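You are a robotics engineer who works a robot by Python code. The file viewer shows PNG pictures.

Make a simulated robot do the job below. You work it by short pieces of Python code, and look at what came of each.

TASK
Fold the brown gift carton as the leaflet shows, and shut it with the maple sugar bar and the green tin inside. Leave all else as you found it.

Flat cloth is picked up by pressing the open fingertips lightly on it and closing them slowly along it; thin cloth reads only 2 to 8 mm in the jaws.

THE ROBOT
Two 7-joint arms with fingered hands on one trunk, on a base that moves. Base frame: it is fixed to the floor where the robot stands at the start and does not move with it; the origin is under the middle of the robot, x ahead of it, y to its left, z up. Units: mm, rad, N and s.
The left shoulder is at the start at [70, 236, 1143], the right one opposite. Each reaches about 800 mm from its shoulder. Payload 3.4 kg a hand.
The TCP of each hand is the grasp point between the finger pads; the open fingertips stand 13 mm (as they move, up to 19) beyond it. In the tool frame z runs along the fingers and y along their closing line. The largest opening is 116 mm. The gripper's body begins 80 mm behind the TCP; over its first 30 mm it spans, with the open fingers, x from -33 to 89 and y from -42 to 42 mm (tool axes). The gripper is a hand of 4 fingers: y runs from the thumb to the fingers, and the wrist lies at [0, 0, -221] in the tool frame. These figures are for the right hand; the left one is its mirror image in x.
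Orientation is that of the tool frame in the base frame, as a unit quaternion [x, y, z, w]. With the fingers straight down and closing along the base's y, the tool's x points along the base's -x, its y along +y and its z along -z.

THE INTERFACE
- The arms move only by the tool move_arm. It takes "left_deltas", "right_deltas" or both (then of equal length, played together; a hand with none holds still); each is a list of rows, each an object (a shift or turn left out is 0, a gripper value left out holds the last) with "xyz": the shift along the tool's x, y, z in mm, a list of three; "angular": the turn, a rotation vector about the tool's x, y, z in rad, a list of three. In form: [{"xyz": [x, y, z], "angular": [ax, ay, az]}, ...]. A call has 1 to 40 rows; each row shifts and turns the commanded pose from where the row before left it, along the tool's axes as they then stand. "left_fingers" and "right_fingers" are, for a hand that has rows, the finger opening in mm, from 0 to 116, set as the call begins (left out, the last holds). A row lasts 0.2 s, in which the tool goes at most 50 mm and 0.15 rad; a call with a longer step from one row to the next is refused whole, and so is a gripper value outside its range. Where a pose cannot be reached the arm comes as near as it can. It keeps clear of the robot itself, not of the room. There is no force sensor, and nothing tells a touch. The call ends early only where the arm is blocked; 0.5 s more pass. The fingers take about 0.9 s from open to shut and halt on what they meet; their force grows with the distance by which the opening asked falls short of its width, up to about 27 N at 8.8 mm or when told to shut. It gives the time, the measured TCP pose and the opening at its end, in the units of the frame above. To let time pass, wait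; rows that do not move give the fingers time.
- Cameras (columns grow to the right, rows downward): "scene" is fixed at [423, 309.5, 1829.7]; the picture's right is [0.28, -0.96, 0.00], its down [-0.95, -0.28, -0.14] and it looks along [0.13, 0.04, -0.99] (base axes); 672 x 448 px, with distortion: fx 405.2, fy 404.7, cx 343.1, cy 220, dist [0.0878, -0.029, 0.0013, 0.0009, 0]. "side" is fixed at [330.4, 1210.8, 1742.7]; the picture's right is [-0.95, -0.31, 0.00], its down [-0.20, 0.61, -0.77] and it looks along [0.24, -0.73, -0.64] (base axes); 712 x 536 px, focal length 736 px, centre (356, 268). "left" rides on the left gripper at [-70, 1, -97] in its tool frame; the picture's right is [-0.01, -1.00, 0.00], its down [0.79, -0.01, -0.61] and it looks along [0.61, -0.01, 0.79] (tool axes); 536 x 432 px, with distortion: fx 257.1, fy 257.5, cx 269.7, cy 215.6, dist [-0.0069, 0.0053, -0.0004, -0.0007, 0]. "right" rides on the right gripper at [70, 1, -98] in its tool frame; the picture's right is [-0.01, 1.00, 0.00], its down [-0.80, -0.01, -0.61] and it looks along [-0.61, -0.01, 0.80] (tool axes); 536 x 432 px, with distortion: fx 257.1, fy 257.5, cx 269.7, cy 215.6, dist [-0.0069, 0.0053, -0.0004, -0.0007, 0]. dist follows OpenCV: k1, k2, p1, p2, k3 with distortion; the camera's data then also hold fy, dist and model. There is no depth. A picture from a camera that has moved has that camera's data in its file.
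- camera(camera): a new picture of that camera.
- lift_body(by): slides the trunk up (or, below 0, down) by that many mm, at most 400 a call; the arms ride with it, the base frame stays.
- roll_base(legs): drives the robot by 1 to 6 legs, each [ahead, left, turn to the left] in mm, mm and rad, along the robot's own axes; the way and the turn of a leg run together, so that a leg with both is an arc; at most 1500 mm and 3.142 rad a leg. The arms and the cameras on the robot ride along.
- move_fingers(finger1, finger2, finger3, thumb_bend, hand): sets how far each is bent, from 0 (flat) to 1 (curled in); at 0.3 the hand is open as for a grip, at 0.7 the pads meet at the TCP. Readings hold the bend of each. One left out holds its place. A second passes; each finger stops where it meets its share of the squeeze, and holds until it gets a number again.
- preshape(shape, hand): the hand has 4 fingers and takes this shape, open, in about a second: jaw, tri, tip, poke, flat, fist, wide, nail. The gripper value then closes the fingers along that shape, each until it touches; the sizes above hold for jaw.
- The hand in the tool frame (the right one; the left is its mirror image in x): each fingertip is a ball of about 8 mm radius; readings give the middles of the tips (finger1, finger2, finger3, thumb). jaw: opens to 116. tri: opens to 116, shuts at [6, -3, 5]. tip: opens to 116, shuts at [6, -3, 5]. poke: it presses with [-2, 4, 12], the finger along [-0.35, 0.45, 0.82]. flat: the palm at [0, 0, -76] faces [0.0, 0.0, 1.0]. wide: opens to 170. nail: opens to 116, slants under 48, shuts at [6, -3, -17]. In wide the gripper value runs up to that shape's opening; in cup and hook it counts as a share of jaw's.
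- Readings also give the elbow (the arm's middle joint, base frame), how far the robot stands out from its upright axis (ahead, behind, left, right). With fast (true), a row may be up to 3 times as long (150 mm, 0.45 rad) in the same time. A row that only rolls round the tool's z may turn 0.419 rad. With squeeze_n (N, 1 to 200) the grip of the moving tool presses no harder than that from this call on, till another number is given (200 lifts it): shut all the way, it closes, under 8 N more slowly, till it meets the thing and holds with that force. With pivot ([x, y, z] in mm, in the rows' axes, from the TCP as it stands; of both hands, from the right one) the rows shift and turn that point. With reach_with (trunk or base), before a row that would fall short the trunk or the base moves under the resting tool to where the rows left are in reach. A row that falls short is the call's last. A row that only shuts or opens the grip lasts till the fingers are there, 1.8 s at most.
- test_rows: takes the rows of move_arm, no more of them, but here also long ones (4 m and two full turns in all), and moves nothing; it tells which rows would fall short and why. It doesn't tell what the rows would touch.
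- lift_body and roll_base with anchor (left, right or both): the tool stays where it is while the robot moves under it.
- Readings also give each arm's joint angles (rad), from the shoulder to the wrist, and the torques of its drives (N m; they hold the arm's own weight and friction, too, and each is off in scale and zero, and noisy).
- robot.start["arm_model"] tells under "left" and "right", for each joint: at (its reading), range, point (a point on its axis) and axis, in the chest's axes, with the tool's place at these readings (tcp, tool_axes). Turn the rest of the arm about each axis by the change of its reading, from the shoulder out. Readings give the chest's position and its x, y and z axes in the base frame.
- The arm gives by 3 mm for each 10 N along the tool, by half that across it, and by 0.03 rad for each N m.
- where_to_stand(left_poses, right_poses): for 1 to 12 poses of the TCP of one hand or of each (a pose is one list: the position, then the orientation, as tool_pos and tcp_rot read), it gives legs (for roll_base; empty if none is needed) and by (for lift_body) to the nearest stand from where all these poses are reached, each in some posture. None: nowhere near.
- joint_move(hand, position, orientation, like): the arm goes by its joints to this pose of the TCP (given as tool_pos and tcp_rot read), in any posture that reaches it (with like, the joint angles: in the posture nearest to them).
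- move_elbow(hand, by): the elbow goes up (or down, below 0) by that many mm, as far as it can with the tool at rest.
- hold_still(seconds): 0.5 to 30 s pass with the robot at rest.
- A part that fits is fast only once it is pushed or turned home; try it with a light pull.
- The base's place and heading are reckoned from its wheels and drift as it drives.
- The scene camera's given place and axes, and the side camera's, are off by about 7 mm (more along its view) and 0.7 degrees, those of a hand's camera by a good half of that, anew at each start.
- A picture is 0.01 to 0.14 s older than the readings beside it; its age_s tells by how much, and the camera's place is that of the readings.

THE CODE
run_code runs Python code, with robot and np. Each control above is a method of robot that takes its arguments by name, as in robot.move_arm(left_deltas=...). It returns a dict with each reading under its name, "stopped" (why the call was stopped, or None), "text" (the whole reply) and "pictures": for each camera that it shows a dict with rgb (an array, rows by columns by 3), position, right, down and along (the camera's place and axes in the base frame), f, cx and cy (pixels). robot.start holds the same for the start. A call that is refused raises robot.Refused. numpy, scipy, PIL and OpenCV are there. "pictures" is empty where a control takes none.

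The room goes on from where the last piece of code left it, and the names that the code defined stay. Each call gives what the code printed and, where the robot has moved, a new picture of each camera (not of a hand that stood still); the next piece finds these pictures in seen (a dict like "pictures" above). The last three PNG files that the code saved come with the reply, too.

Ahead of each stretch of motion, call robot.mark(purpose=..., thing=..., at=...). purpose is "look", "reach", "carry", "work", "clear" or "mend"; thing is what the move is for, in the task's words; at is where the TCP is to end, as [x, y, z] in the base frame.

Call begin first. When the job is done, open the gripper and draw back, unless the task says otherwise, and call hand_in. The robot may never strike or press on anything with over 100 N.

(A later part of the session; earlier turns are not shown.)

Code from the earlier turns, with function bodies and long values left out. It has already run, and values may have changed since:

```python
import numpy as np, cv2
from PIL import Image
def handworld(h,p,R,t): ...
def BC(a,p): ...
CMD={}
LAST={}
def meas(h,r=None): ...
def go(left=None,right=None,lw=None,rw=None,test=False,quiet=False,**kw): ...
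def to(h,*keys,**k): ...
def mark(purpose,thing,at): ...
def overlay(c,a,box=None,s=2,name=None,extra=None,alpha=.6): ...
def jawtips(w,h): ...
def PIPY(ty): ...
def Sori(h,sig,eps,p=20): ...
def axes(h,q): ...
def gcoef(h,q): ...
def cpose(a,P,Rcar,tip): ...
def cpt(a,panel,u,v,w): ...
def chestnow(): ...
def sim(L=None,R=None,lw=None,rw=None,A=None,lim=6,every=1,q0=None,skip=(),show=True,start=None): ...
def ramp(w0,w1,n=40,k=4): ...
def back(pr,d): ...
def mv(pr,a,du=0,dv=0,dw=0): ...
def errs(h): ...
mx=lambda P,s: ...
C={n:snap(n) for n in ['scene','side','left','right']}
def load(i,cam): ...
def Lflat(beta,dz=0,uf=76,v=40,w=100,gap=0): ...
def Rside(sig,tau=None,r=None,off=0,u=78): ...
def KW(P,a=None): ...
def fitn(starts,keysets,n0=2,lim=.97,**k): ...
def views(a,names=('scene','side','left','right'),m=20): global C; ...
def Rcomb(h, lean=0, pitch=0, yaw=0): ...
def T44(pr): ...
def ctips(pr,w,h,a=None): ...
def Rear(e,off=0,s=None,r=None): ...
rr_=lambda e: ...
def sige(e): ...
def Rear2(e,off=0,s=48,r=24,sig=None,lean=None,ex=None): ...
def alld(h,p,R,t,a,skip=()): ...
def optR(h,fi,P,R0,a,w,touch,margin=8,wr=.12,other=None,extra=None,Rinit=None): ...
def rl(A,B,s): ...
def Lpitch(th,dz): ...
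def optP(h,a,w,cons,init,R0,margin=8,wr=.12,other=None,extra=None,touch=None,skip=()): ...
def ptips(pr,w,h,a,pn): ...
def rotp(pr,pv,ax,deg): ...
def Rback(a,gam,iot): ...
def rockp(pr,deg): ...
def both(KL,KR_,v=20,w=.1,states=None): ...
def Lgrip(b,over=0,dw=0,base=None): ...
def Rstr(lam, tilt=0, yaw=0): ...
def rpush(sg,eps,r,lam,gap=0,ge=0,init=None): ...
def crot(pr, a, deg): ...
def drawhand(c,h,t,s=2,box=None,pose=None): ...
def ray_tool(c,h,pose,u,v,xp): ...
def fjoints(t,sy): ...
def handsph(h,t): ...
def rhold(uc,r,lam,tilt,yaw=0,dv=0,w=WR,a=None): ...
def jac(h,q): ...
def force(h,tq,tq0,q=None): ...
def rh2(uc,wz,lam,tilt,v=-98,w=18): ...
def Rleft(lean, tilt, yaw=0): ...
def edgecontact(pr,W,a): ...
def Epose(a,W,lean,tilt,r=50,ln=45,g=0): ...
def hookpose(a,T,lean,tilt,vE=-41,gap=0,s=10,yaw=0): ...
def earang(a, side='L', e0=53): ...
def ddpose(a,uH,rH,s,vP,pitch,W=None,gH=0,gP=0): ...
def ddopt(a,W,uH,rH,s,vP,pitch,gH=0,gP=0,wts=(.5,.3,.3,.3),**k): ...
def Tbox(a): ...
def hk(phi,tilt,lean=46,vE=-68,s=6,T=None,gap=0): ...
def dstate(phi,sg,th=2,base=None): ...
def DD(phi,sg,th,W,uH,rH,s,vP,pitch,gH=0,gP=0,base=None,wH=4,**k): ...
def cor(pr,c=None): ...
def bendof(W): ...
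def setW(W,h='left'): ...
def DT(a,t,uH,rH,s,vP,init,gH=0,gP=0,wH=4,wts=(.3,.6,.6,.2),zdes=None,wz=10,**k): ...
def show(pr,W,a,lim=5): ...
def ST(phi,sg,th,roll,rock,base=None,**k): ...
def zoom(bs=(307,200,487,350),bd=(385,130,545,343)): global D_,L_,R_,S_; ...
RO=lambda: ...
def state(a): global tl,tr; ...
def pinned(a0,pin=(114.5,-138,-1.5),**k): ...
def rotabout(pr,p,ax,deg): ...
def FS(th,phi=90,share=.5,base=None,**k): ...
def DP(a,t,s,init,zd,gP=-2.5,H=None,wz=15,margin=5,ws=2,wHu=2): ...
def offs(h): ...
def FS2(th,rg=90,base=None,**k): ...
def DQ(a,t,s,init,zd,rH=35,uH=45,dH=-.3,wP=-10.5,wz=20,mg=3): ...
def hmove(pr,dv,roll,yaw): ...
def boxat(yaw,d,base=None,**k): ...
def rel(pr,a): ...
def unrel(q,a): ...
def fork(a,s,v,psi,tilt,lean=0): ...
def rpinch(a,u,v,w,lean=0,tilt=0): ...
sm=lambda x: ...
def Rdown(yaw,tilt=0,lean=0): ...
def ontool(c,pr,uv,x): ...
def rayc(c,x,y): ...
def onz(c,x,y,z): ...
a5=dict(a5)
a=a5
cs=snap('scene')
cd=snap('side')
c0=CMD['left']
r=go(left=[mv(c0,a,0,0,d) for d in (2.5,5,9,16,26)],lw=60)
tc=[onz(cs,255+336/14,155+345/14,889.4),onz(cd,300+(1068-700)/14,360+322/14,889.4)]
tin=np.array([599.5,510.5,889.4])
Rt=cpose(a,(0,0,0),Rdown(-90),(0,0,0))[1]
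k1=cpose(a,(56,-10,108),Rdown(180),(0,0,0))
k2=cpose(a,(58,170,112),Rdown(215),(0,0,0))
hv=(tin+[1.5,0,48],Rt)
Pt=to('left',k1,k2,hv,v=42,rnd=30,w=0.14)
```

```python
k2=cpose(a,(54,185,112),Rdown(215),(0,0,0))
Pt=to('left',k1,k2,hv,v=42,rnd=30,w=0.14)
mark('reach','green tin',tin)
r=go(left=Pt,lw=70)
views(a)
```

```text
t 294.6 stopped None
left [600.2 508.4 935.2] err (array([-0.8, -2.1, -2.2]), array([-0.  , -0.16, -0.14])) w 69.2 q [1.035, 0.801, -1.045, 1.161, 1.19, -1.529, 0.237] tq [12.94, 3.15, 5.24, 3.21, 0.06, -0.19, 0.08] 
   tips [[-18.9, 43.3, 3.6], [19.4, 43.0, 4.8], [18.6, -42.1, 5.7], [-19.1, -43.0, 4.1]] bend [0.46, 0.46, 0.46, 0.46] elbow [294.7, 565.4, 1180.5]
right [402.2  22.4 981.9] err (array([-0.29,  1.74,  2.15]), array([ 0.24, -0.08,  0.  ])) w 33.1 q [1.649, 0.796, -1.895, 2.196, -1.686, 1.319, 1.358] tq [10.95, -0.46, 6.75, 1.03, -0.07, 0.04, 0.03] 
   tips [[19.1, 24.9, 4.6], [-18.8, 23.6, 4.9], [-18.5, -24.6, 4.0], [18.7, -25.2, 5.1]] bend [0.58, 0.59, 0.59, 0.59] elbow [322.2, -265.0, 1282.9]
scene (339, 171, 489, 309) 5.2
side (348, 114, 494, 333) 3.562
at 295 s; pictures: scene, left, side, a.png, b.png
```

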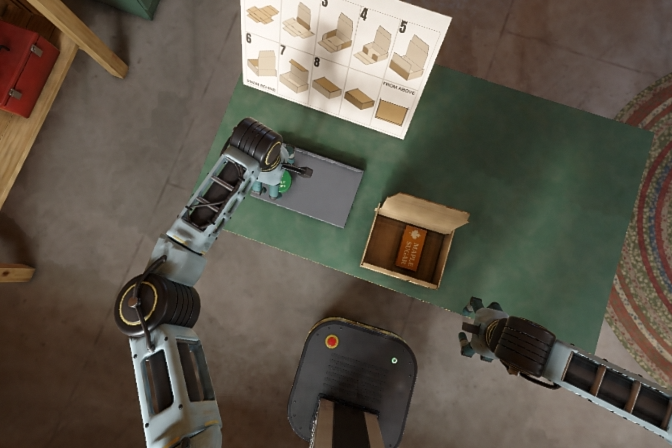

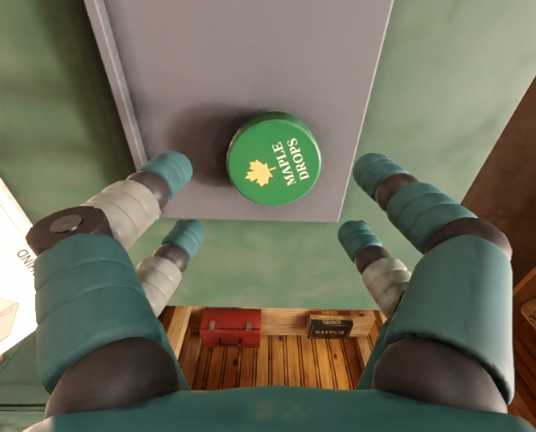

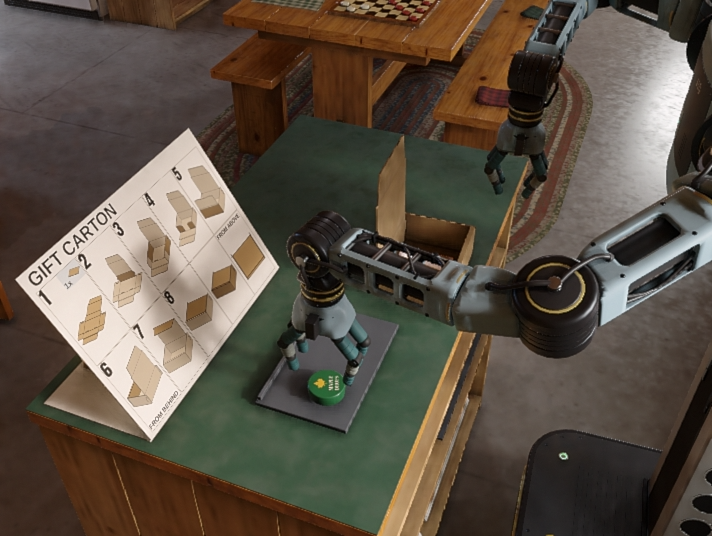

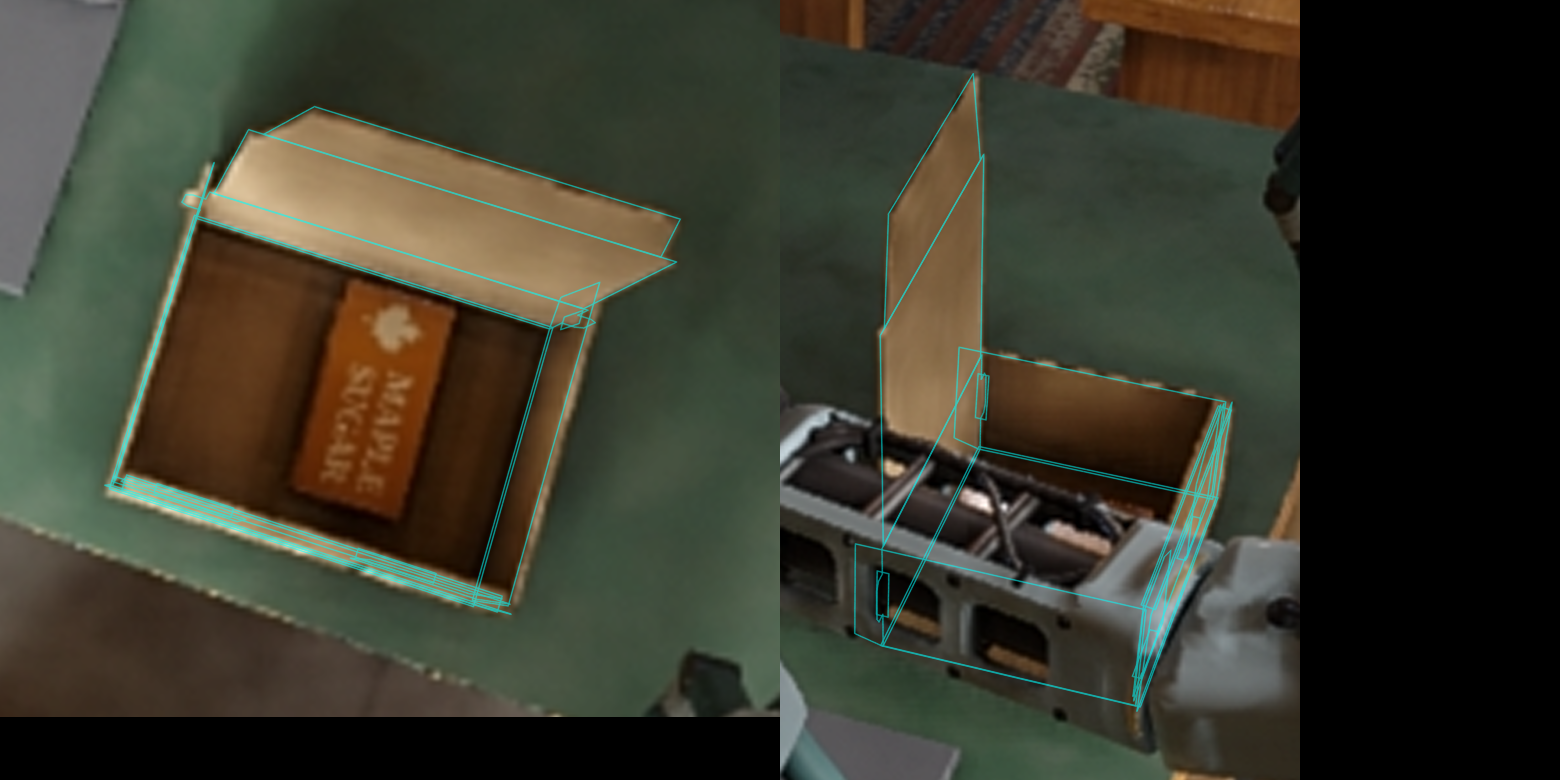

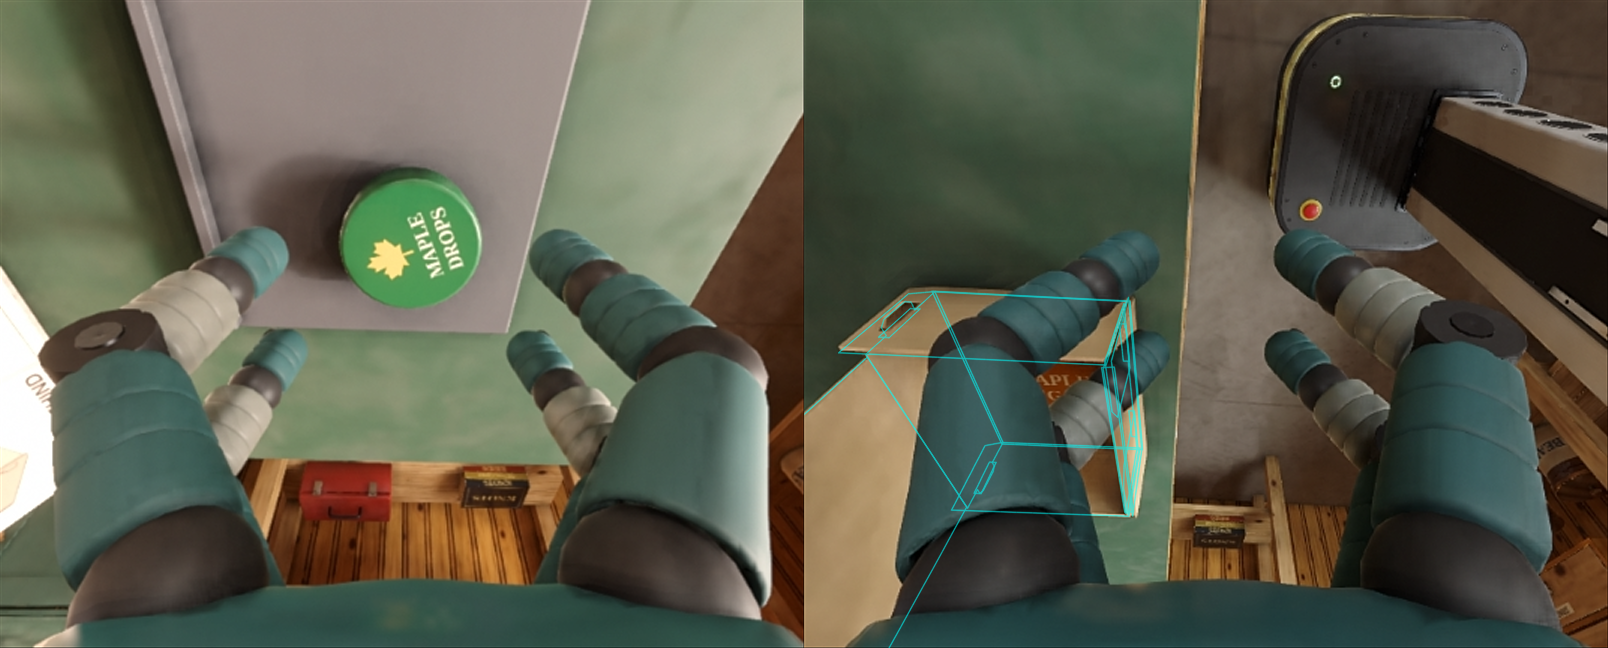

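```python
cl=C['left']
E=np.array([onz(cl,x/1.5,y/1.5,889.0) for x,y in [(341,246),(481,243),(412,307),(412,179),(360,288),(462,288)]]);print(E.round(1))
A_=np.c_[2*E[:,:2],np.ones(len(E))];s=np.linalg.lstsq(A_,(E[:,:2]**2).sum(1),rcond=None)[0];print(s[:2],np.sqrt(s[2]+s[0]**2+s[1]**2))
cs=C['scene'];print([BC(a,onz(cs,339+x/5.2,171+y/5.2,861.5+19.5)).round(1) for x,y in [(347,281),(456,308),(400,520),(292,489)]])
for u in (67.5,68.5,69.5):
  for w_ in (44,52):
    sim(L=[cpose(a,(u,48,20),Rdown(-90),(0,0,0))],lw=w_,A=a,lim=16)
```

```text
[[626.  508.6 889. ]
 [570.  508.6 889. ]
 [598.  538.9 889. ]
 [597.2 483.  889. ]
 [620.3 528.4 889. ]
 [576.2 529.5 889. ]]
[597.9 511.1] 28.139516415698772
[array([119.6,  11.8,  19.5]), array([122.8, -38.4,  19.5]), array([ 23.7, -40.8,  19.5]), array([22.1,  8.7, 19.5])]
 0 L q[0.9 0.4 -1.2 1.4 1.0 -1.6 0.9] ['base:f1t 7.0(in)', 'back:f1p 5.3(in)', 'lid:f1p 5.3(in)', 'tuck:wrist 13.5(in)', 'sL:f2p 8.9(in)', 'eL:f3p 6.8(in)', 'front:f3p 10.7(in)', 'ridge:f4p 3.9(in)', 'inner:f3p 3.8(out)', 'TABLE:f1t 7.5']
 0 L q[0.9 0.4 -1.2 1.4 1.0 -1.6 0.9] ['base:f1t 7.0(in)', 'back:f1p 3.6(in)', 'lid:f1p 3.6(in)', 'tuck:wrist 13.5(in)', 'sL:f2p 8.9(in)', 'eL:f3p 5.1(in)', 'front:f3p 9.1(in)', 'ridge:f3p 2.1(in)', 'inner:f3p 2.1(out)', 'TABLE:f1t 7.5']
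 0 L q[0.9 0.4 -1.2 1.4 1.0 -1.6 0.9] ['base:f1t 7.0(in)', 'back:f2p 4.3(in)', 'lid:f1p 4.3(in)', 'tuck:wrist 12.5(in)', 'sL:f2p 8.9(in)', 'eL:f3p 7.8(in)', 'front:f3p 11.7(in)', 'ridge:f4p 4.8(in)', 'inner:f3p 4.8(out)', 'TABLE:f1t 7.5']
 0 L q[0.9 0.4 -1.2 1.4 1.0 -1.6 0.9] ['base:f1t 7.0(in)', 'back:f1p 2.6(in)', 'lid:f1p 2.6(in)', 'tuck:wrist 12.5(in)', 'sL:f2p 8.9(in)', 'eL:f3p 6.1(in)', 'front:f3p 10.1(in)', 'ridge:f3p 3.1(in)', 'inner:f3p 3.1(out)', 'TABLE:f1t 7.5']
 0 L q[0.9 0.4 -1.2 1.4 1.0 -1.6 0.9] ['base:f1t 7.0(in)', 'back:f1p 3.3(in)', 'lid:f1p 3.3(in)', 'tuck:wrist 11.5(in)', 'sL:f2p 8.9(in)', 'eL:f3p 8.8(in)', 'front:f4p 12.7(in)', 'ridge:f3p 5.8(in)', 'inner:f3p 5.8(out)', 'TABLE:f1t 7.5']
 0 L q[0.9 0.4 -1.2 1.4 1.0 -1.6 0.9] ['base:f1t 7.0(in)', 'back:f1p 1.6(in)', 'lid:f1p 1.6(in)', 'tuck:wrist 11.5(in)', 'sL:f2p 8.9(in)', 'eL:f3p 7.1(in)', 'front:f3p 11.1(in)', 'ridge:f3p 4.1(in)', 'inner:f3p 4.1(out)', 'TABLE:f1t 7.5']
at 295 s; pictures: none, as the robot has not moved
```

```python
f=offs('left');gt=f((np.array([598.2,511.0,886.0]),Rt))
mark('reach','green tin',[598.2,511.0,886.0])
r=go(left=to('left',gt,v=22),quiet=True);print(meas('left')[0])
e=meas('left')[0]-np.array([598.2,511.0,886.5]);print(e)
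if abs(e).max()<2.5:
    r=go(left=[CMD['left']]*3,lw=0,squeeze_n=12)
```

```text
[595.9 512.6 884.9]
[-2.3  1.6 -1.6]
t 297.7 stopped None
left [596.1 512.9 884.7] err (array([-2.9, -0.2, -3.5]), array([0.24, 0.08, 0.2 ])) w 42.4 q [0.969, 0.754, -1.061, 1.065, 1.157, -1.429, 0.206] tq [13.66, 3.57, 5.06, 3.29, 0.07, -0.15, 0.04] 
   tips [[-19.1, 29.7, 3.9], [19.2, 28.8, 3.1], [18.8, -27.3, 4.0], [-18.5, -27.5, 4.1]] bend [0.55, 0.56, 0.57, 0.55] elbow [296.8, 555.1, 1162.8]
right [402.2  22.5 981.9] err (array([-0.29,  1.84,  2.15]), array([ 0.24, -0.08,  0.  ])) w 33.1 q [1.649, 0.796, -1.895, 2.196, -1.686, 1.319, 1.358] tq [10.72, -0.27, 6.89, 1.05, -0.08, 0.04, 0.01] 
   tips [[19.1, 24.9, 4.6], [-18.8, 23.6, 4.9], [-18.5, -24.6, 4.0], [18.7, -25.2, 5.1]] bend [0.58, 0.59, 0.59, 0.59] elbow [321.0, -264.4, 1281.1]
at 298 s; pictures: scene, left, side
```

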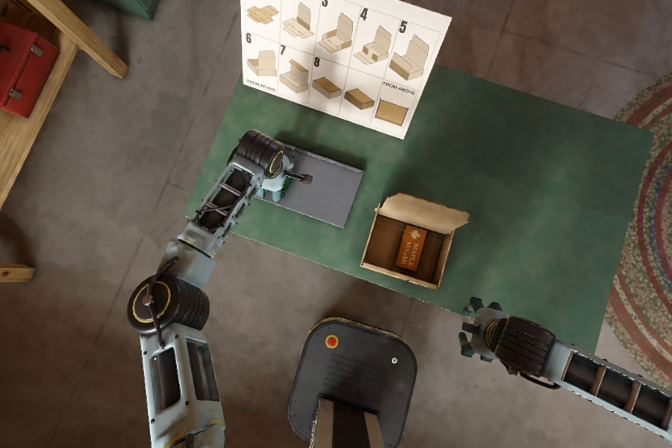

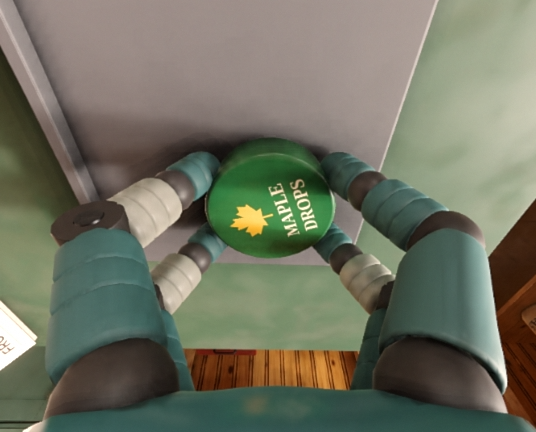

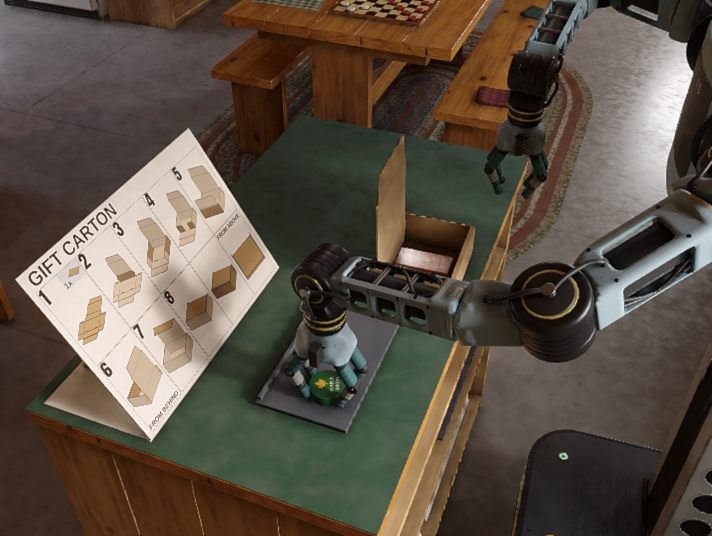

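```python
c0=CMD['left']
k1=(c0[0]+[-5,-5,85],Rt);k2=cpose(a,(58,185,112),Rdown(-90),(0,0,0));k25=cpose(a,(61,80,110),Rdown(-90),(0,0,0));k3=cpose(a,(66,48,92),Rdown(-90),(0,0,0))
Pc=to('left',k1,k2,k25,k3,v=40,rnd=25)
sim(L=Pc,lw=43,A=a,lim=16)
print([BC(a,p).round(0).tolist() for p,R in Pc])
```

```text
0 L q[1.0 0.8 -1.1 1.1 1.2 -1.5 0.2] ['tray:f2t 19.8', 'tin:f2t -1.5']
 1 L q[1.0 0.8 -1.0 1.1 1.2 -1.5 0.2] []
 2 L q[1.0 0.8 -1.0 1.3 1.2 -1.6 0.3] []
 3 L q[1.0 0.8 -1.0 1.5 1.2 -1.6 0.5] []
 4 L q[1.0 0.8 -1.0 1.5 1.2 -1.6 0.6] []
 5 L q[1.0 0.8 -1.1 1.6 1.2 -1.7 0.7] []
 6 L q[1.0 0.7 -1.1 1.7 1.2 -1.7 0.8] []
 7 L q[1.0 0.6 -1.1 1.7 1.1 -1.7 0.9] []
 8 L q[1.0 0.5 -1.1 1.6 1.1 -1.7 0.9] ['lid:f1p 14.1(in)']
 9 L q[1.0 0.5 -1.1 1.6 1.1 -1.7 1.0] ['lid:f2p 11.4(in)']
10 L q[1.0 0.4 -1.2 1.5 1.1 -1.7 1.0] ['lid:f1p 9.4(in)']
[[130.0, 331.0, 40.0], [128.0, 330.0, 67.0], [116.0, 306.0, 91.0], [100.0, 272.0, 98.0], [91.0, 234.0, 101.0], [81.0, 198.0, 109.0], [68.0, 162.0, 110.0], [61.0, 123.0, 109.0], [62.0, 85.0, 106.0], [64.0, 59.0, 98.0], [66.0, 48.0, 92.0]]
at 298 s; pictures: none, as the robot has not moved
```

```python
k2=cpose(a,(54,195,112),Rdown(-90),(0,0,0));k25=cpose(a,(58,90,110),Rdown(-90),(0,0,0))
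mark('carry','green tin',KW((68,48,17),a))
r=go(left=to('left',k1,k2,k25,k3,v=38,rnd=25))
print(rel(meas('left'),a))
views(a)
```

```text
t 301.3 stopped None
left [524.6 229.5 950.9] err (array([-1.78, -1.29, -2.6 ]), array([-0.16,  0.  , -0.31])) w 41.8 q [1.031, 0.422, -1.185, 1.562, 1.075, -1.691, 0.979] tq [13.07, -0.47, 5.74, 3.59, 0.05, -0.06, 0.02] 
   tips [[-19.1, 29.7, 3.9], [19.2, 28.8, 3.1], [19.3, -25.9, 4.3], [-18.5, -27.5, 4.1]] bend [0.55, 0.56, 0.57, 0.55] elbow [341.4, 473.4, 1149.4]
right [402.6  21.1 981. ] err (array([0.11, 0.44, 1.25]), array([ 0.24, -0.08,  0.  ])) w 33.1 q [1.649, 0.796, -1.895, 2.196, -1.686, 1.319, 1.358] tq [10.73, -0.45, 6.82, 0.96, -0.07, 0.05, 0.03] 
   tips [[19.1, 24.9, 4.6], [-18.8, 23.6, 4.9], [-18.5, -24.6, 4.0], [18.7, -25.2, 5.1]] bend [0.58, 0.59, 0.59, 0.59] elbow [321.0, -264.4, 1281.1]
(array([64.3, 46.7, 89.4]), array([[ 0.,  1.,  0.],
       [ 1., -0., -0.],
       [-0.,  0., -1.]]))
scene (339, 171, 489, 309) 5.2
side (348, 114, 494, 333) 3.562
at 301 s; pictures: scene, left, side, a.png, b.png
```

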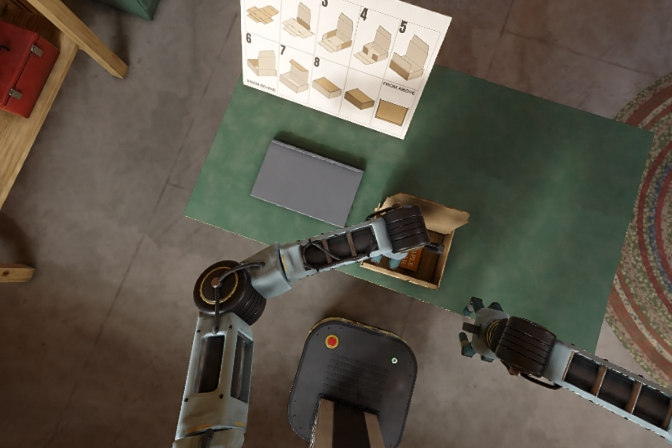

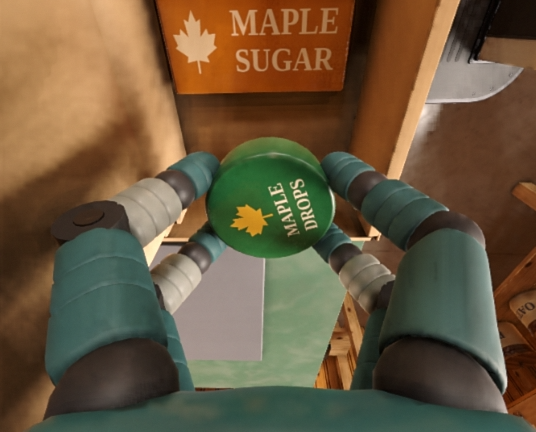

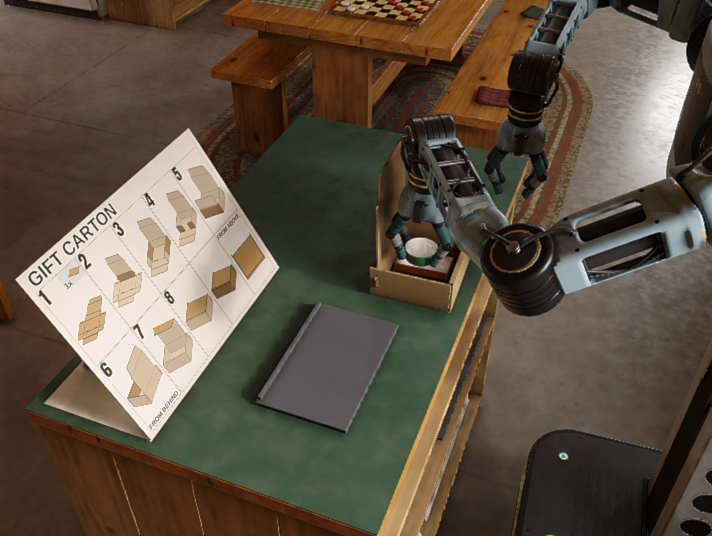

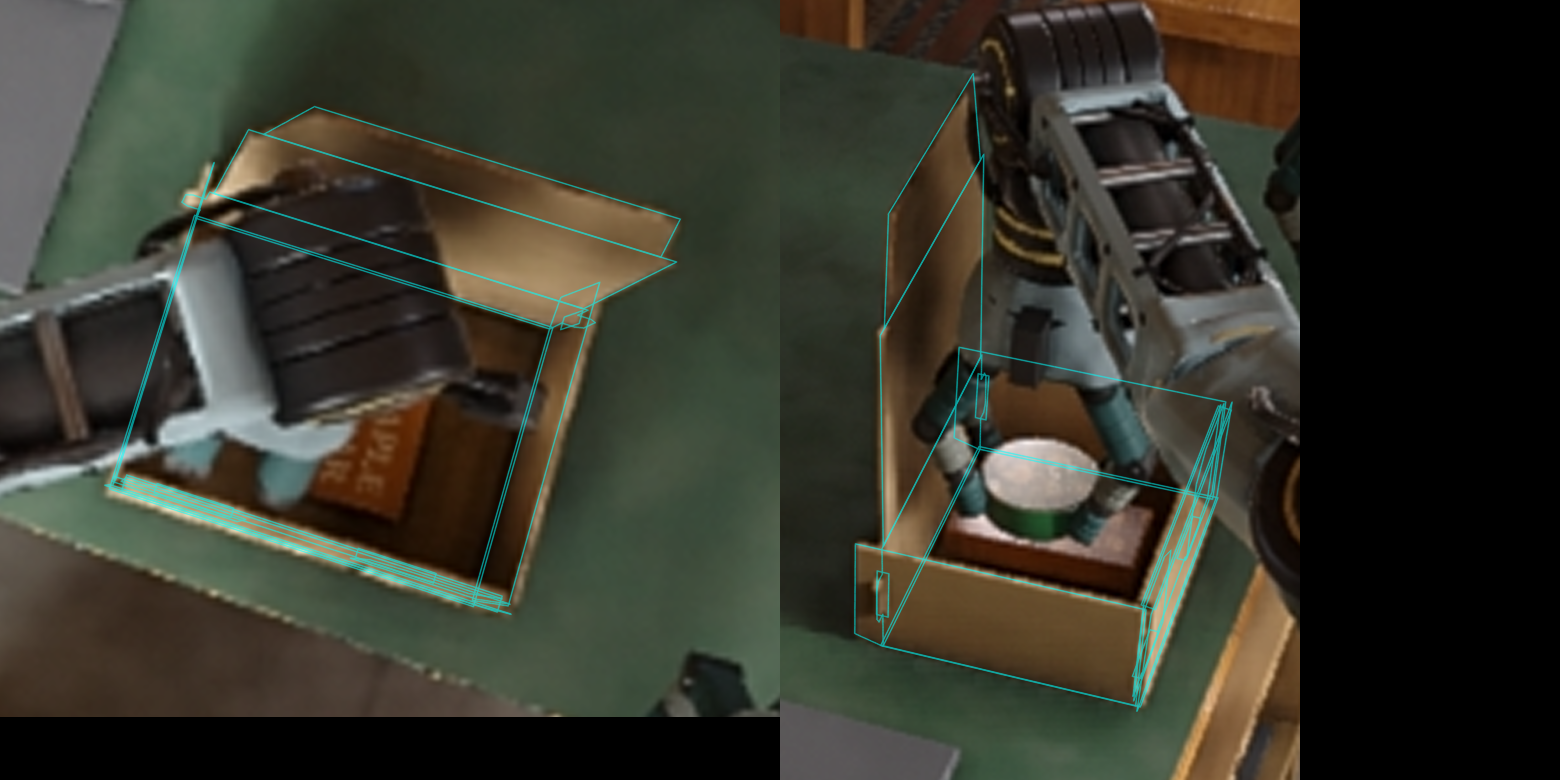

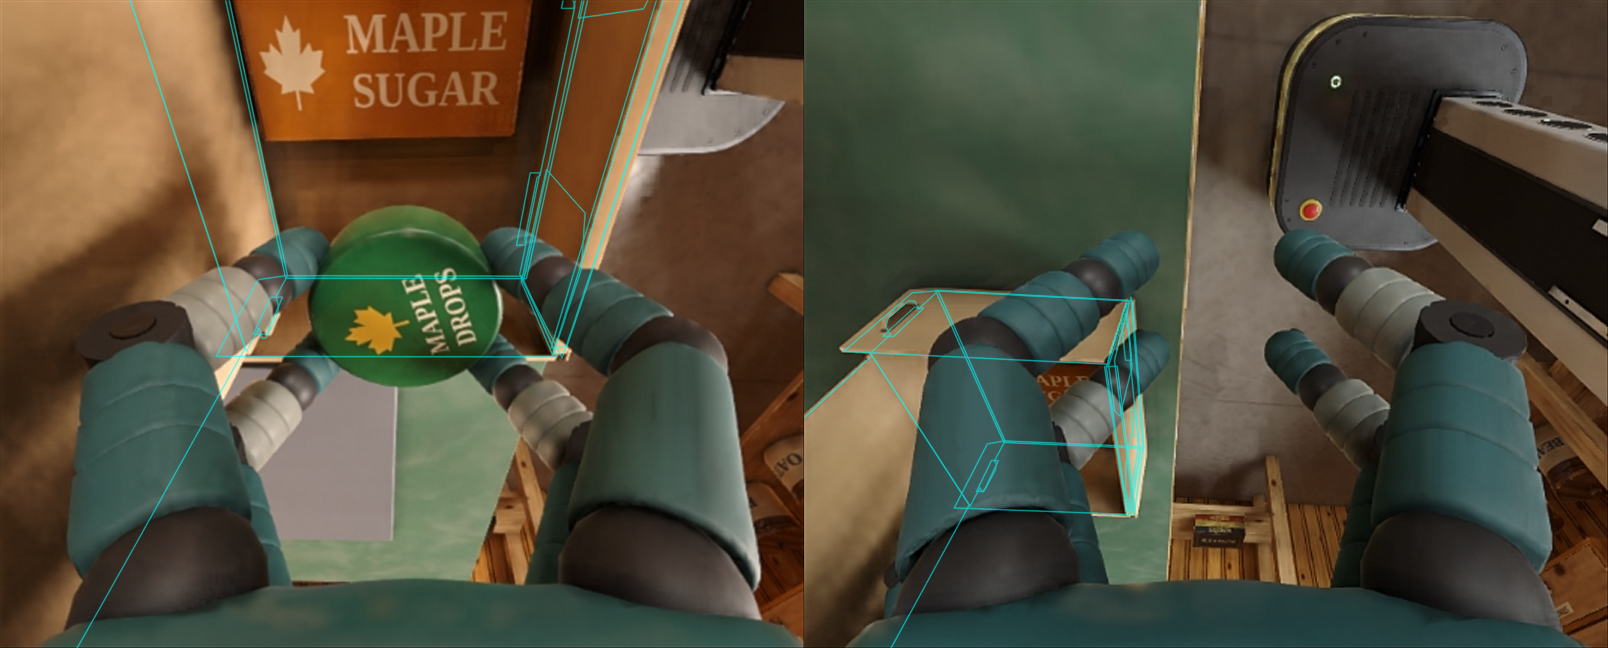

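```python
cl=C['left']
Image.fromarray(np.hstack([overlay(cl,None,(130,0,230,280),4),overlay(cl,None,(330,0,480,280),4)])).save('a.png')
g=cl['rgb'].astype(float).sum(2)
for y in (10,60,110,150):
    print(y,[int(v) for v in g[y,int(430-y*0.30):int(468-y*0.30)]],int(430-y*0.30))
p,R=meas('left');print(BC(a,p))
```

```text
10 [220, 220, 219, 220, 220, 218, 217, 214, 241, 311, 371, 441, 445, 439, 440, 436, 436, 436, 432, 439, 440, 445, 448, 451, 450, 449, 450, 459, 494, 335, 133, 94, 99, 98, 94, 77, 53, 58] 427
60 [205, 201, 202, 201, 200, 197, 191, 200, 213, 274, 398, 451, 451, 448, 446, 445, 445, 449, 450, 457, 462, 463, 462, 460, 462, 478, 522, 427, 327, 327, 372, 390, 397, 396, 352, 293, 325, 343] 412
110 [202, 201, 196, 198, 197, 193, 195, 190, 205, 273, 379, 445, 453, 459, 468, 473, 473, 480, 490, 497, 502, 504, 507, 505, 557, 628, 666, 658, 634, 606, 574, 538, 507, 488, 480, 468, 464, 463] 397
150 [206, 201, 196, 192, 192, 185, 179, 165, 180, 258, 391, 452, 460, 471, 484, 485, 489, 502, 508, 510, 516, 520, 535, 534, 358, 324, 330, 335, 327, 324, 317, 309, 306, 290, 283, 271, 252, 240] 385
[64.3 46.7 89.4]
at 301 s; pictures: a.png
```

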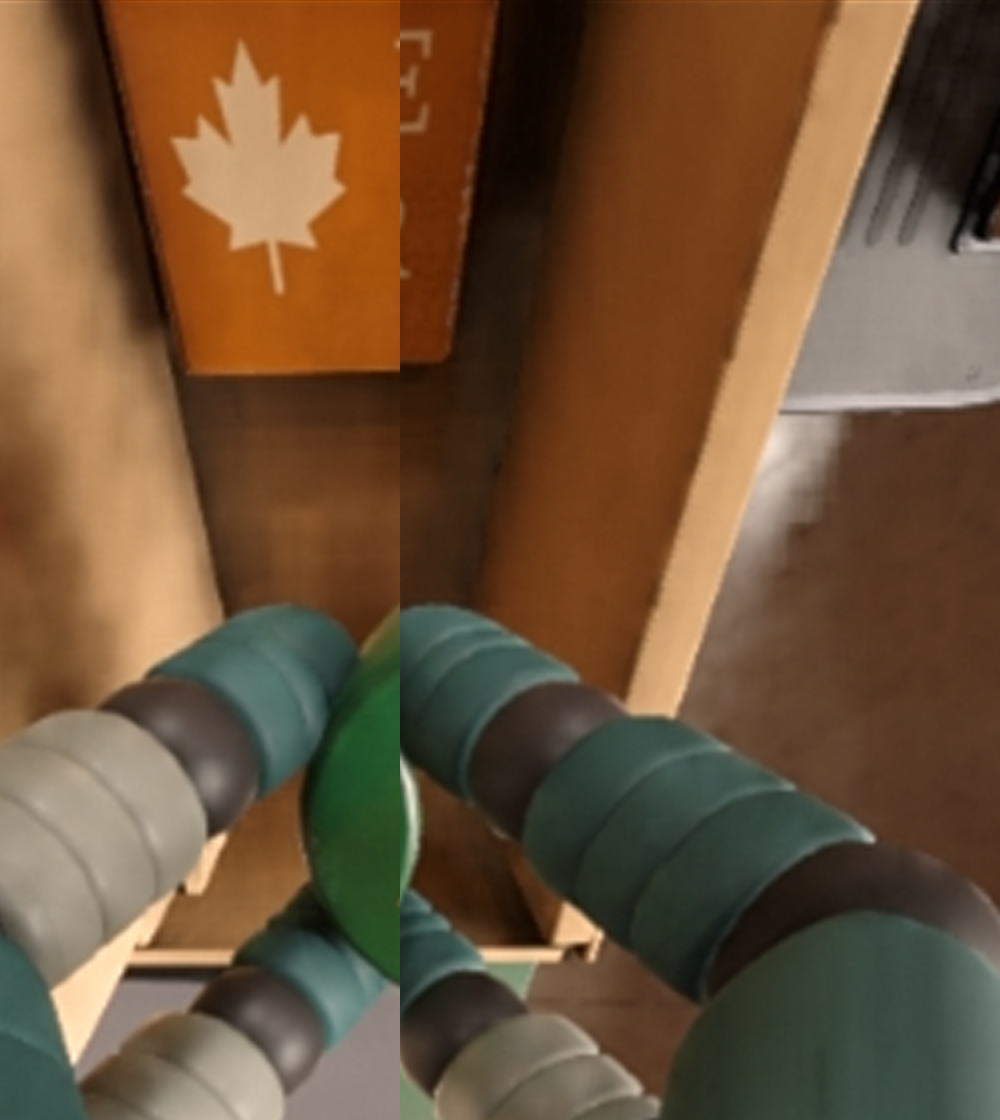

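```python
for nm,pts,w in [('inner',[(436.5,10),(421.5,60),(406.5,110),(394.5,150)],64.5),('outer',[(456,10),(439,60),(421,110),(408.5,150)],64),('back floor',[(172,88),(185.5,150)],0.5),('bar top',[(177,93),(342,90),(156,0),(354,0)],20),('sL top',[(165,239.5),(362,239)],62.5)]:
    print(nm,[BC(a,onz(cl,x,y,861.5+w)).round(1).tolist() for x,y in pts])
# knuckle outer edges in the tool frame (PIP at z=-45?), from the picture
print(PIPY)
for x,y in [(51,228),(486,245)]:
    o,v=rayc(cl,x,y);o=R.T@(o-p);v=R.T@v;print((o+v*(-19-o[0])/v[0]).round(1))
```

```text
inner [[4.1, -25.9, 64.5], [3.9, -10.3, 64.5], [3.8, 9.0, 64.5], [3.6, 27.8, 64.5]]
outer [[-3.3, -25.9, 64.0], [-3.4, -10.2, 64.0], [-3.0, 9.1, 64.0], [-3.6, 28.0, 64.0]]
back floor [[129.0, 12.5, 0.5], [128.6, 55.1, 0.5]]
bar top [[119.9, 11.4, 20.0], [22.6, 9.7, 20.0], [121.0, -30.6, 20.0], [23.6, -30.8, 20.0]]
sL top [[132.3, 89.3, 62.5], [5.8, 88.6, 62.5]]
<function PIPY at 0x7fbf25fd42c0>
[-19.   67.3 -35.3]
[-19.  -61.2 -41.7]
at 301 s; pictures: none, as the robot has not moved
```

```python
f=offs('left');m1=cpose(a,(65.5,47,40),Rdown(-90),(0,0,0))
r=go(left=to('left',f(m1),v=25),quiet=True);print(BC(a,meas('left')[0]))
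f=offs('left');m2=cpose(a,(66,47,17.5),Rdown(-90),(0,0,0))
tq0=LAST['left_joint torques']
r=go(left=to('left',f(m2),v=10));print(BC(a,meas('left')[0]),force('left',LAST['left_joint torques'],tq0))
views(a)
```

```text
[66.  48.7 40.1]
t 303.6 stopped None
left [526.9 229.9 880.5] err (array([-0.68,  0.52, -1.  ]), array([ 0.16, -0.33, -0.11])) w 42.1 q [0.958, 0.401, -1.267, 1.449, 1.011, -1.531, 0.944] tq [12.81, -0.13, 5.52, 4.3, 0.07, -0.11, 0.03] 
   tips [[-19.1, 29.7, 3.9], [19.2, 28.8, 3.1], [19.3, -25.9, 4.3], [-18.5, -27.5, 4.1]] bend [0.55, 0.56, 0.57, 0.55] elbow [330.0, 466.3, 1130.5]
right [402.6  21.1 981.1] err (array([0.11, 0.44, 1.35]), array([ 0.24, -0.08,  0.  ])) w 33.1 q [1.653, 0.796, -1.892, 2.197, -1.682, 1.321, 1.358] tq [10.71, -0.65, 6.89, 0.69, -0.08, 0.06, 0.03] 
   tips [[19.1, 24.9, 4.6], [-18.8, 23.6, 4.9], [-18.5, -24.6, 4.0], [18.7, -25.2, 5.1]] bend [0.58, 0.59, 0.59, 0.59] elbow [319.6, -265.6, 1281.5]
[66.5 47.1 19. ] (array([-0.2,  0.2,  0.2]), array([-46.,  41., -38.]), array([-0.1, -0. ,  0.2, -0. ,  0. , -0. , -0. ]))
scene (339, 171, 489, 309) 5.2
side (348, 114, 494, 333) 3.562
at 304 s; pictures: scene, left, side, a.png, b.png
```

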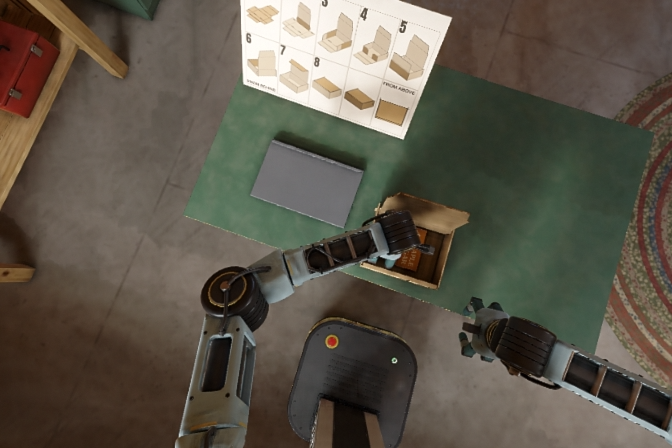

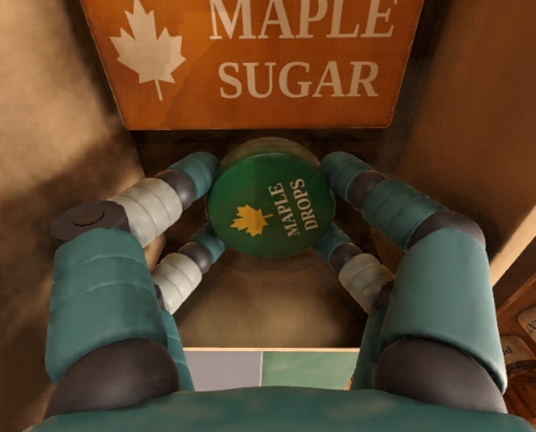

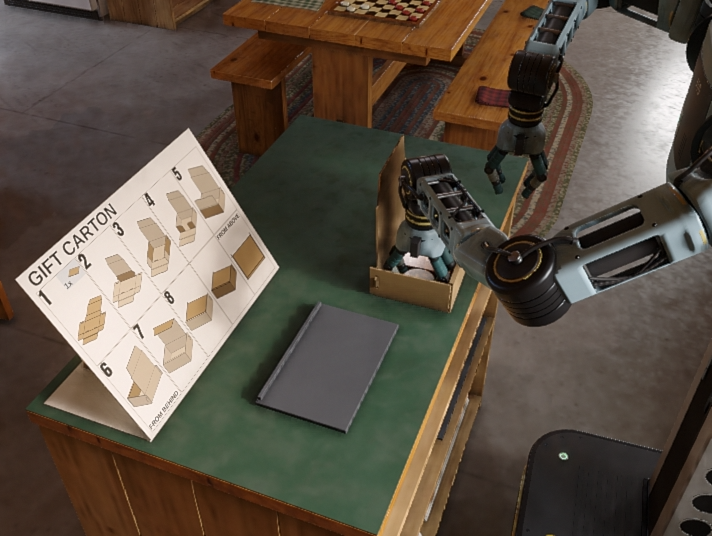

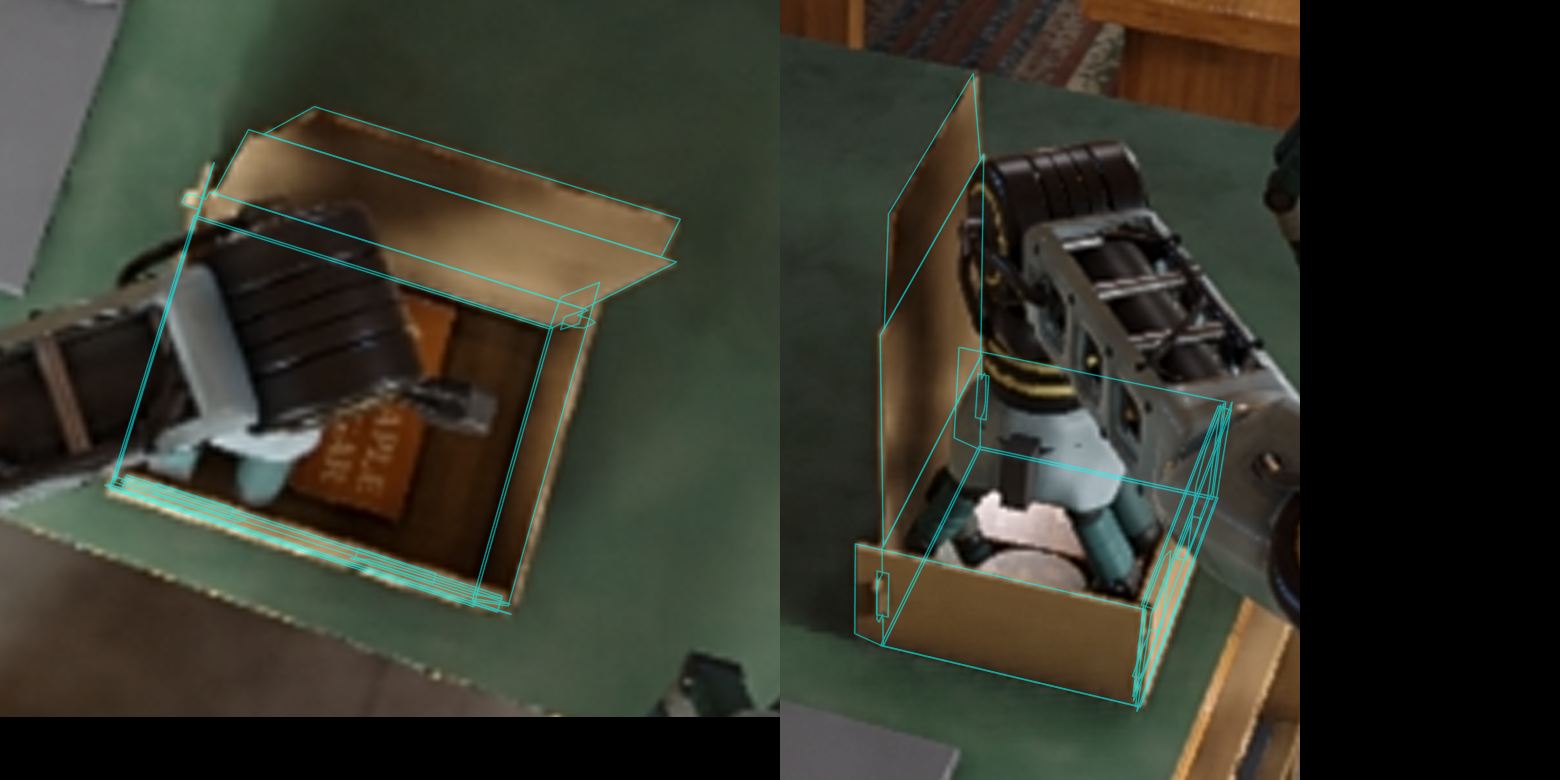

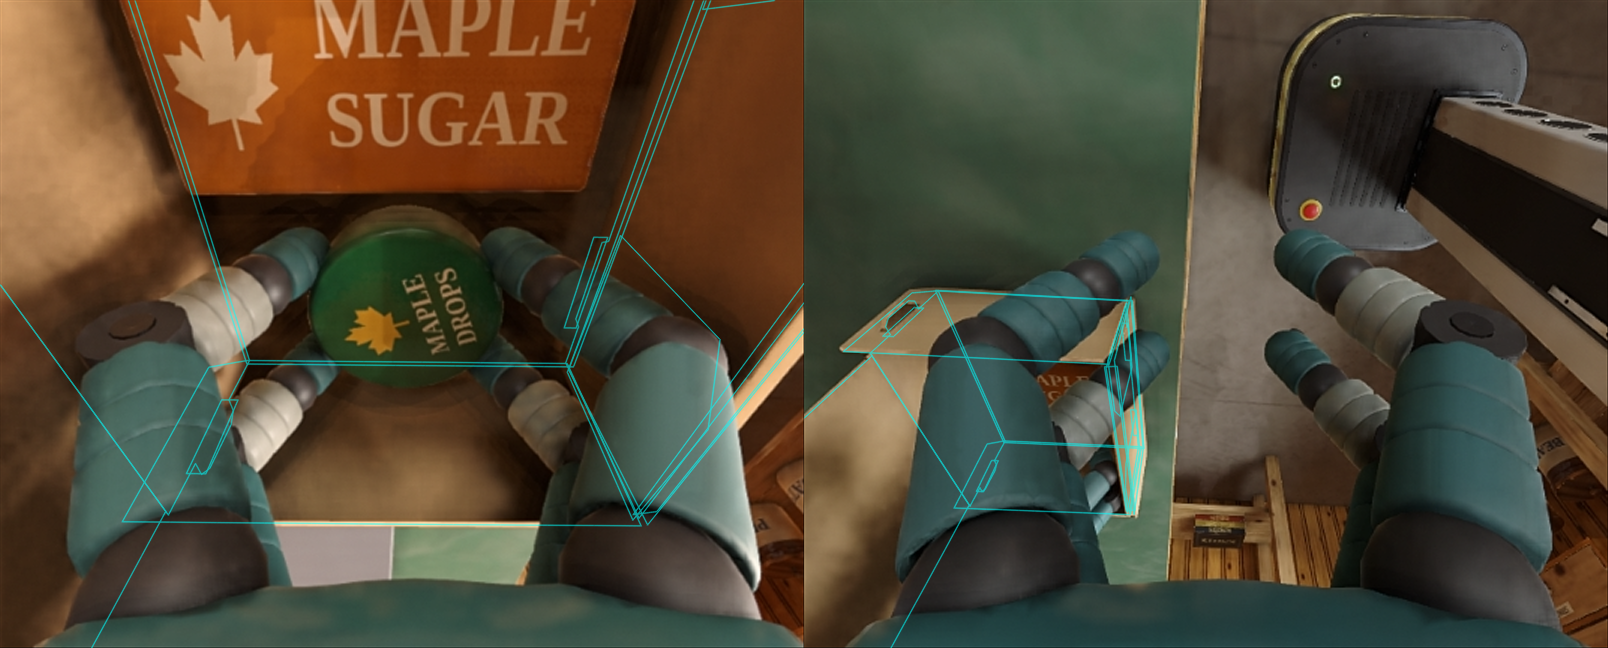

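```python
r=go(left=[mv(CMD['left'],a,0,0,-1.7)],quiet=True);print(BC(a,meas('left')[0]))
mark('clear','green tin',meas('left')[0]+[0,0,100])
r=go(left=[CMD['left']]*2,lw=51,quiet=True);print(BC(a,meas('left')[0]),LAST['left_width'],LAST['left_fingertips'])
if LAST['left_width']>47:
    c0=CMD['left'];r=go(left=[mv(c0,a,-0.3*min(1,d/5),0,d) for d in (2.5,6,11,18,26)],lw=51);print(BC(a,meas('left')[0]))
```

```text
[66.5 45.9 17.4]
[66.5 46.2 17.2] 50.3 [[-19.0, 32.8, 4.2], [19.4, 32.1, 3.6], [19.1, -33.9, 3.7], [-19.0, -33.1, 3.5]]
t 307.4 stopped None
left [526.5 229.1 903.5] err (array([-0.78, -0.29, -2.3 ]), array([ 0.16, -0.33, -0.11])) w 51.0 q [0.983, 0.414, -1.243, 1.494, 1.031, -1.583, 0.96] tq [13.57, -0.89, 5.39, 3.6, 0.08, -0.19, 0.1] 
   tips [[-19.2, 33.5, 3.6], [19.4, 32.1, 3.6], [19.1, -33.9, 3.7], [-18.3, -32.6, 4.5]] bend [0.52, 0.53, 0.53, 0.53] elbow [336.6, 467.7, 1133.7]
right [402.6  21.1 981. ] err (array([0.11, 0.44, 1.25]), array([ 0.24, -0.08,  0.  ])) w 33.1 q [1.653, 0.796, -1.892, 2.196, -1.682, 1.321, 1.358] tq [10.71, -0.52, 6.91, 1.05, -0.07, 0.06, 0.03] 
   tips [[19.1, 24.9, 4.6], [-18.8, 23.6, 4.9], [-18.5, -24.6, 4.0], [18.7, -25.2, 5.1]] bend [0.58, 0.59, 0.59, 0.59] elbow [319.6, -265.6, 1281.5]
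[66.2 46.3 42. ]
at 307 s; pictures: scene, left, side
```

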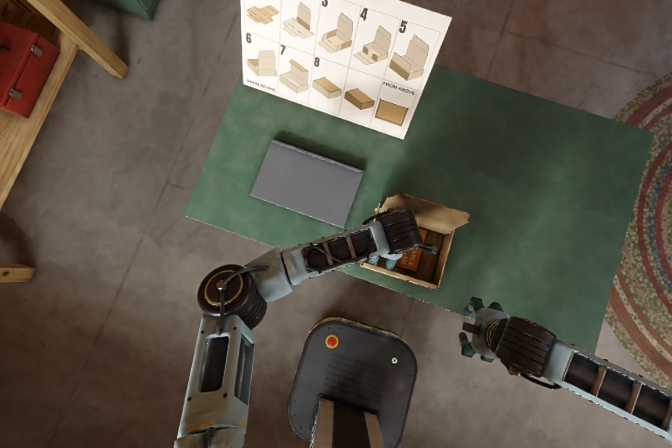

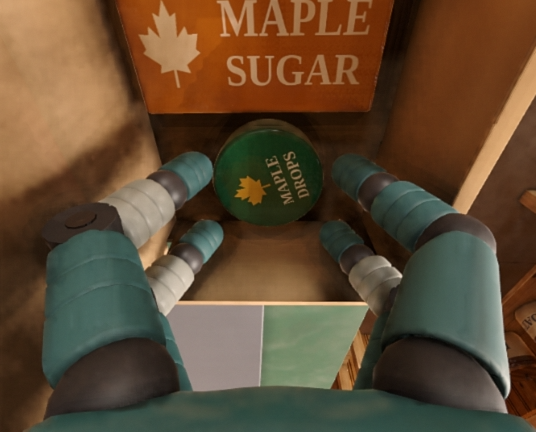

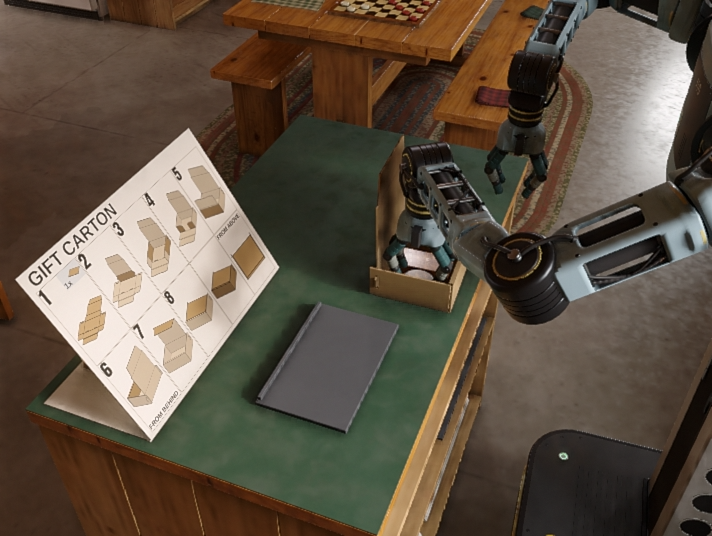

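```python
a6=dict(a5);a6['x']-=1.3;a=a6
views(a)
for nm in [('lid',194,0,0),('lid',317.5,0,0),('tuck',317.5,0,0),('tuck',372,0,0),('tuck',372,0,-3)]: print(nm,cpt(a,*nm).round(1))
b=dict(a,lid=64,tuck=108)
for nm in [('lid',317.5,0,0),('tuck',317.5,0,0),('tuck',372,0,0),('tuck',372,0,-3),('inner',-72,0,-3),('ridge',-68,0,-3)]: print(nm,cpt(b,*nm).round(1))
print(jawtips(116,'left'),jawtips(116,'right'))
H_=handworld('left',np.zeros(3),np.eye(3),jawtips(116,'left'))
print(type(H_), len(H_))
try:
    for k,v in H_.items(): print(k,np.array(v[0]).round(0) if isinstance(v,tuple) else np.shape(v))
except Exception as e: print([np.shape(x) for x in H_])
```

```text
scene (338, 172, 489, 309) 5.166
side (349, 114, 495, 333) 3.562
('lid', 194, 0, 0) [132.   0.  62.]
('lid', 317.5, 0, 0) [136.2   0.  185.4]
('tuck', 317.5, 0, 0) [136.2   0.  185.4]
('tuck', 372, 0, 0) [139.1   0.  239.9]
('tuck', 372, 0, -3) [142.1   0.  239.7]
('lid', 317.5, 0, 0) [ 23.3   0.  118.7]
('tuck', 317.5, 0, 0) [ 24.4   0.  120.2]
('tuck', 372, 0, 0) [15.1  0.  66.5]
('tuck', 372, 0, -3) [12.2  0.  67. ]
('inner', -72, 0, -3) [ 5.5  0.  62.9]
('ridge', -68, 0, -3) [-0.7  0.  64.3]
[[-19.  66.   5.]
 [ 19.  66.   5.]
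 [ 19. -66.   5.]
 [-19. -66.   5.]] [[ 19.  66.   5.]
 [-19.  66.   5.]
 [-19. -66.   5.]
 [ 19. -66.   5.]]
<class 'tuple'> 2
[(512, 4), (512,)]
at 307 s; pictures: a.png, b.png
```

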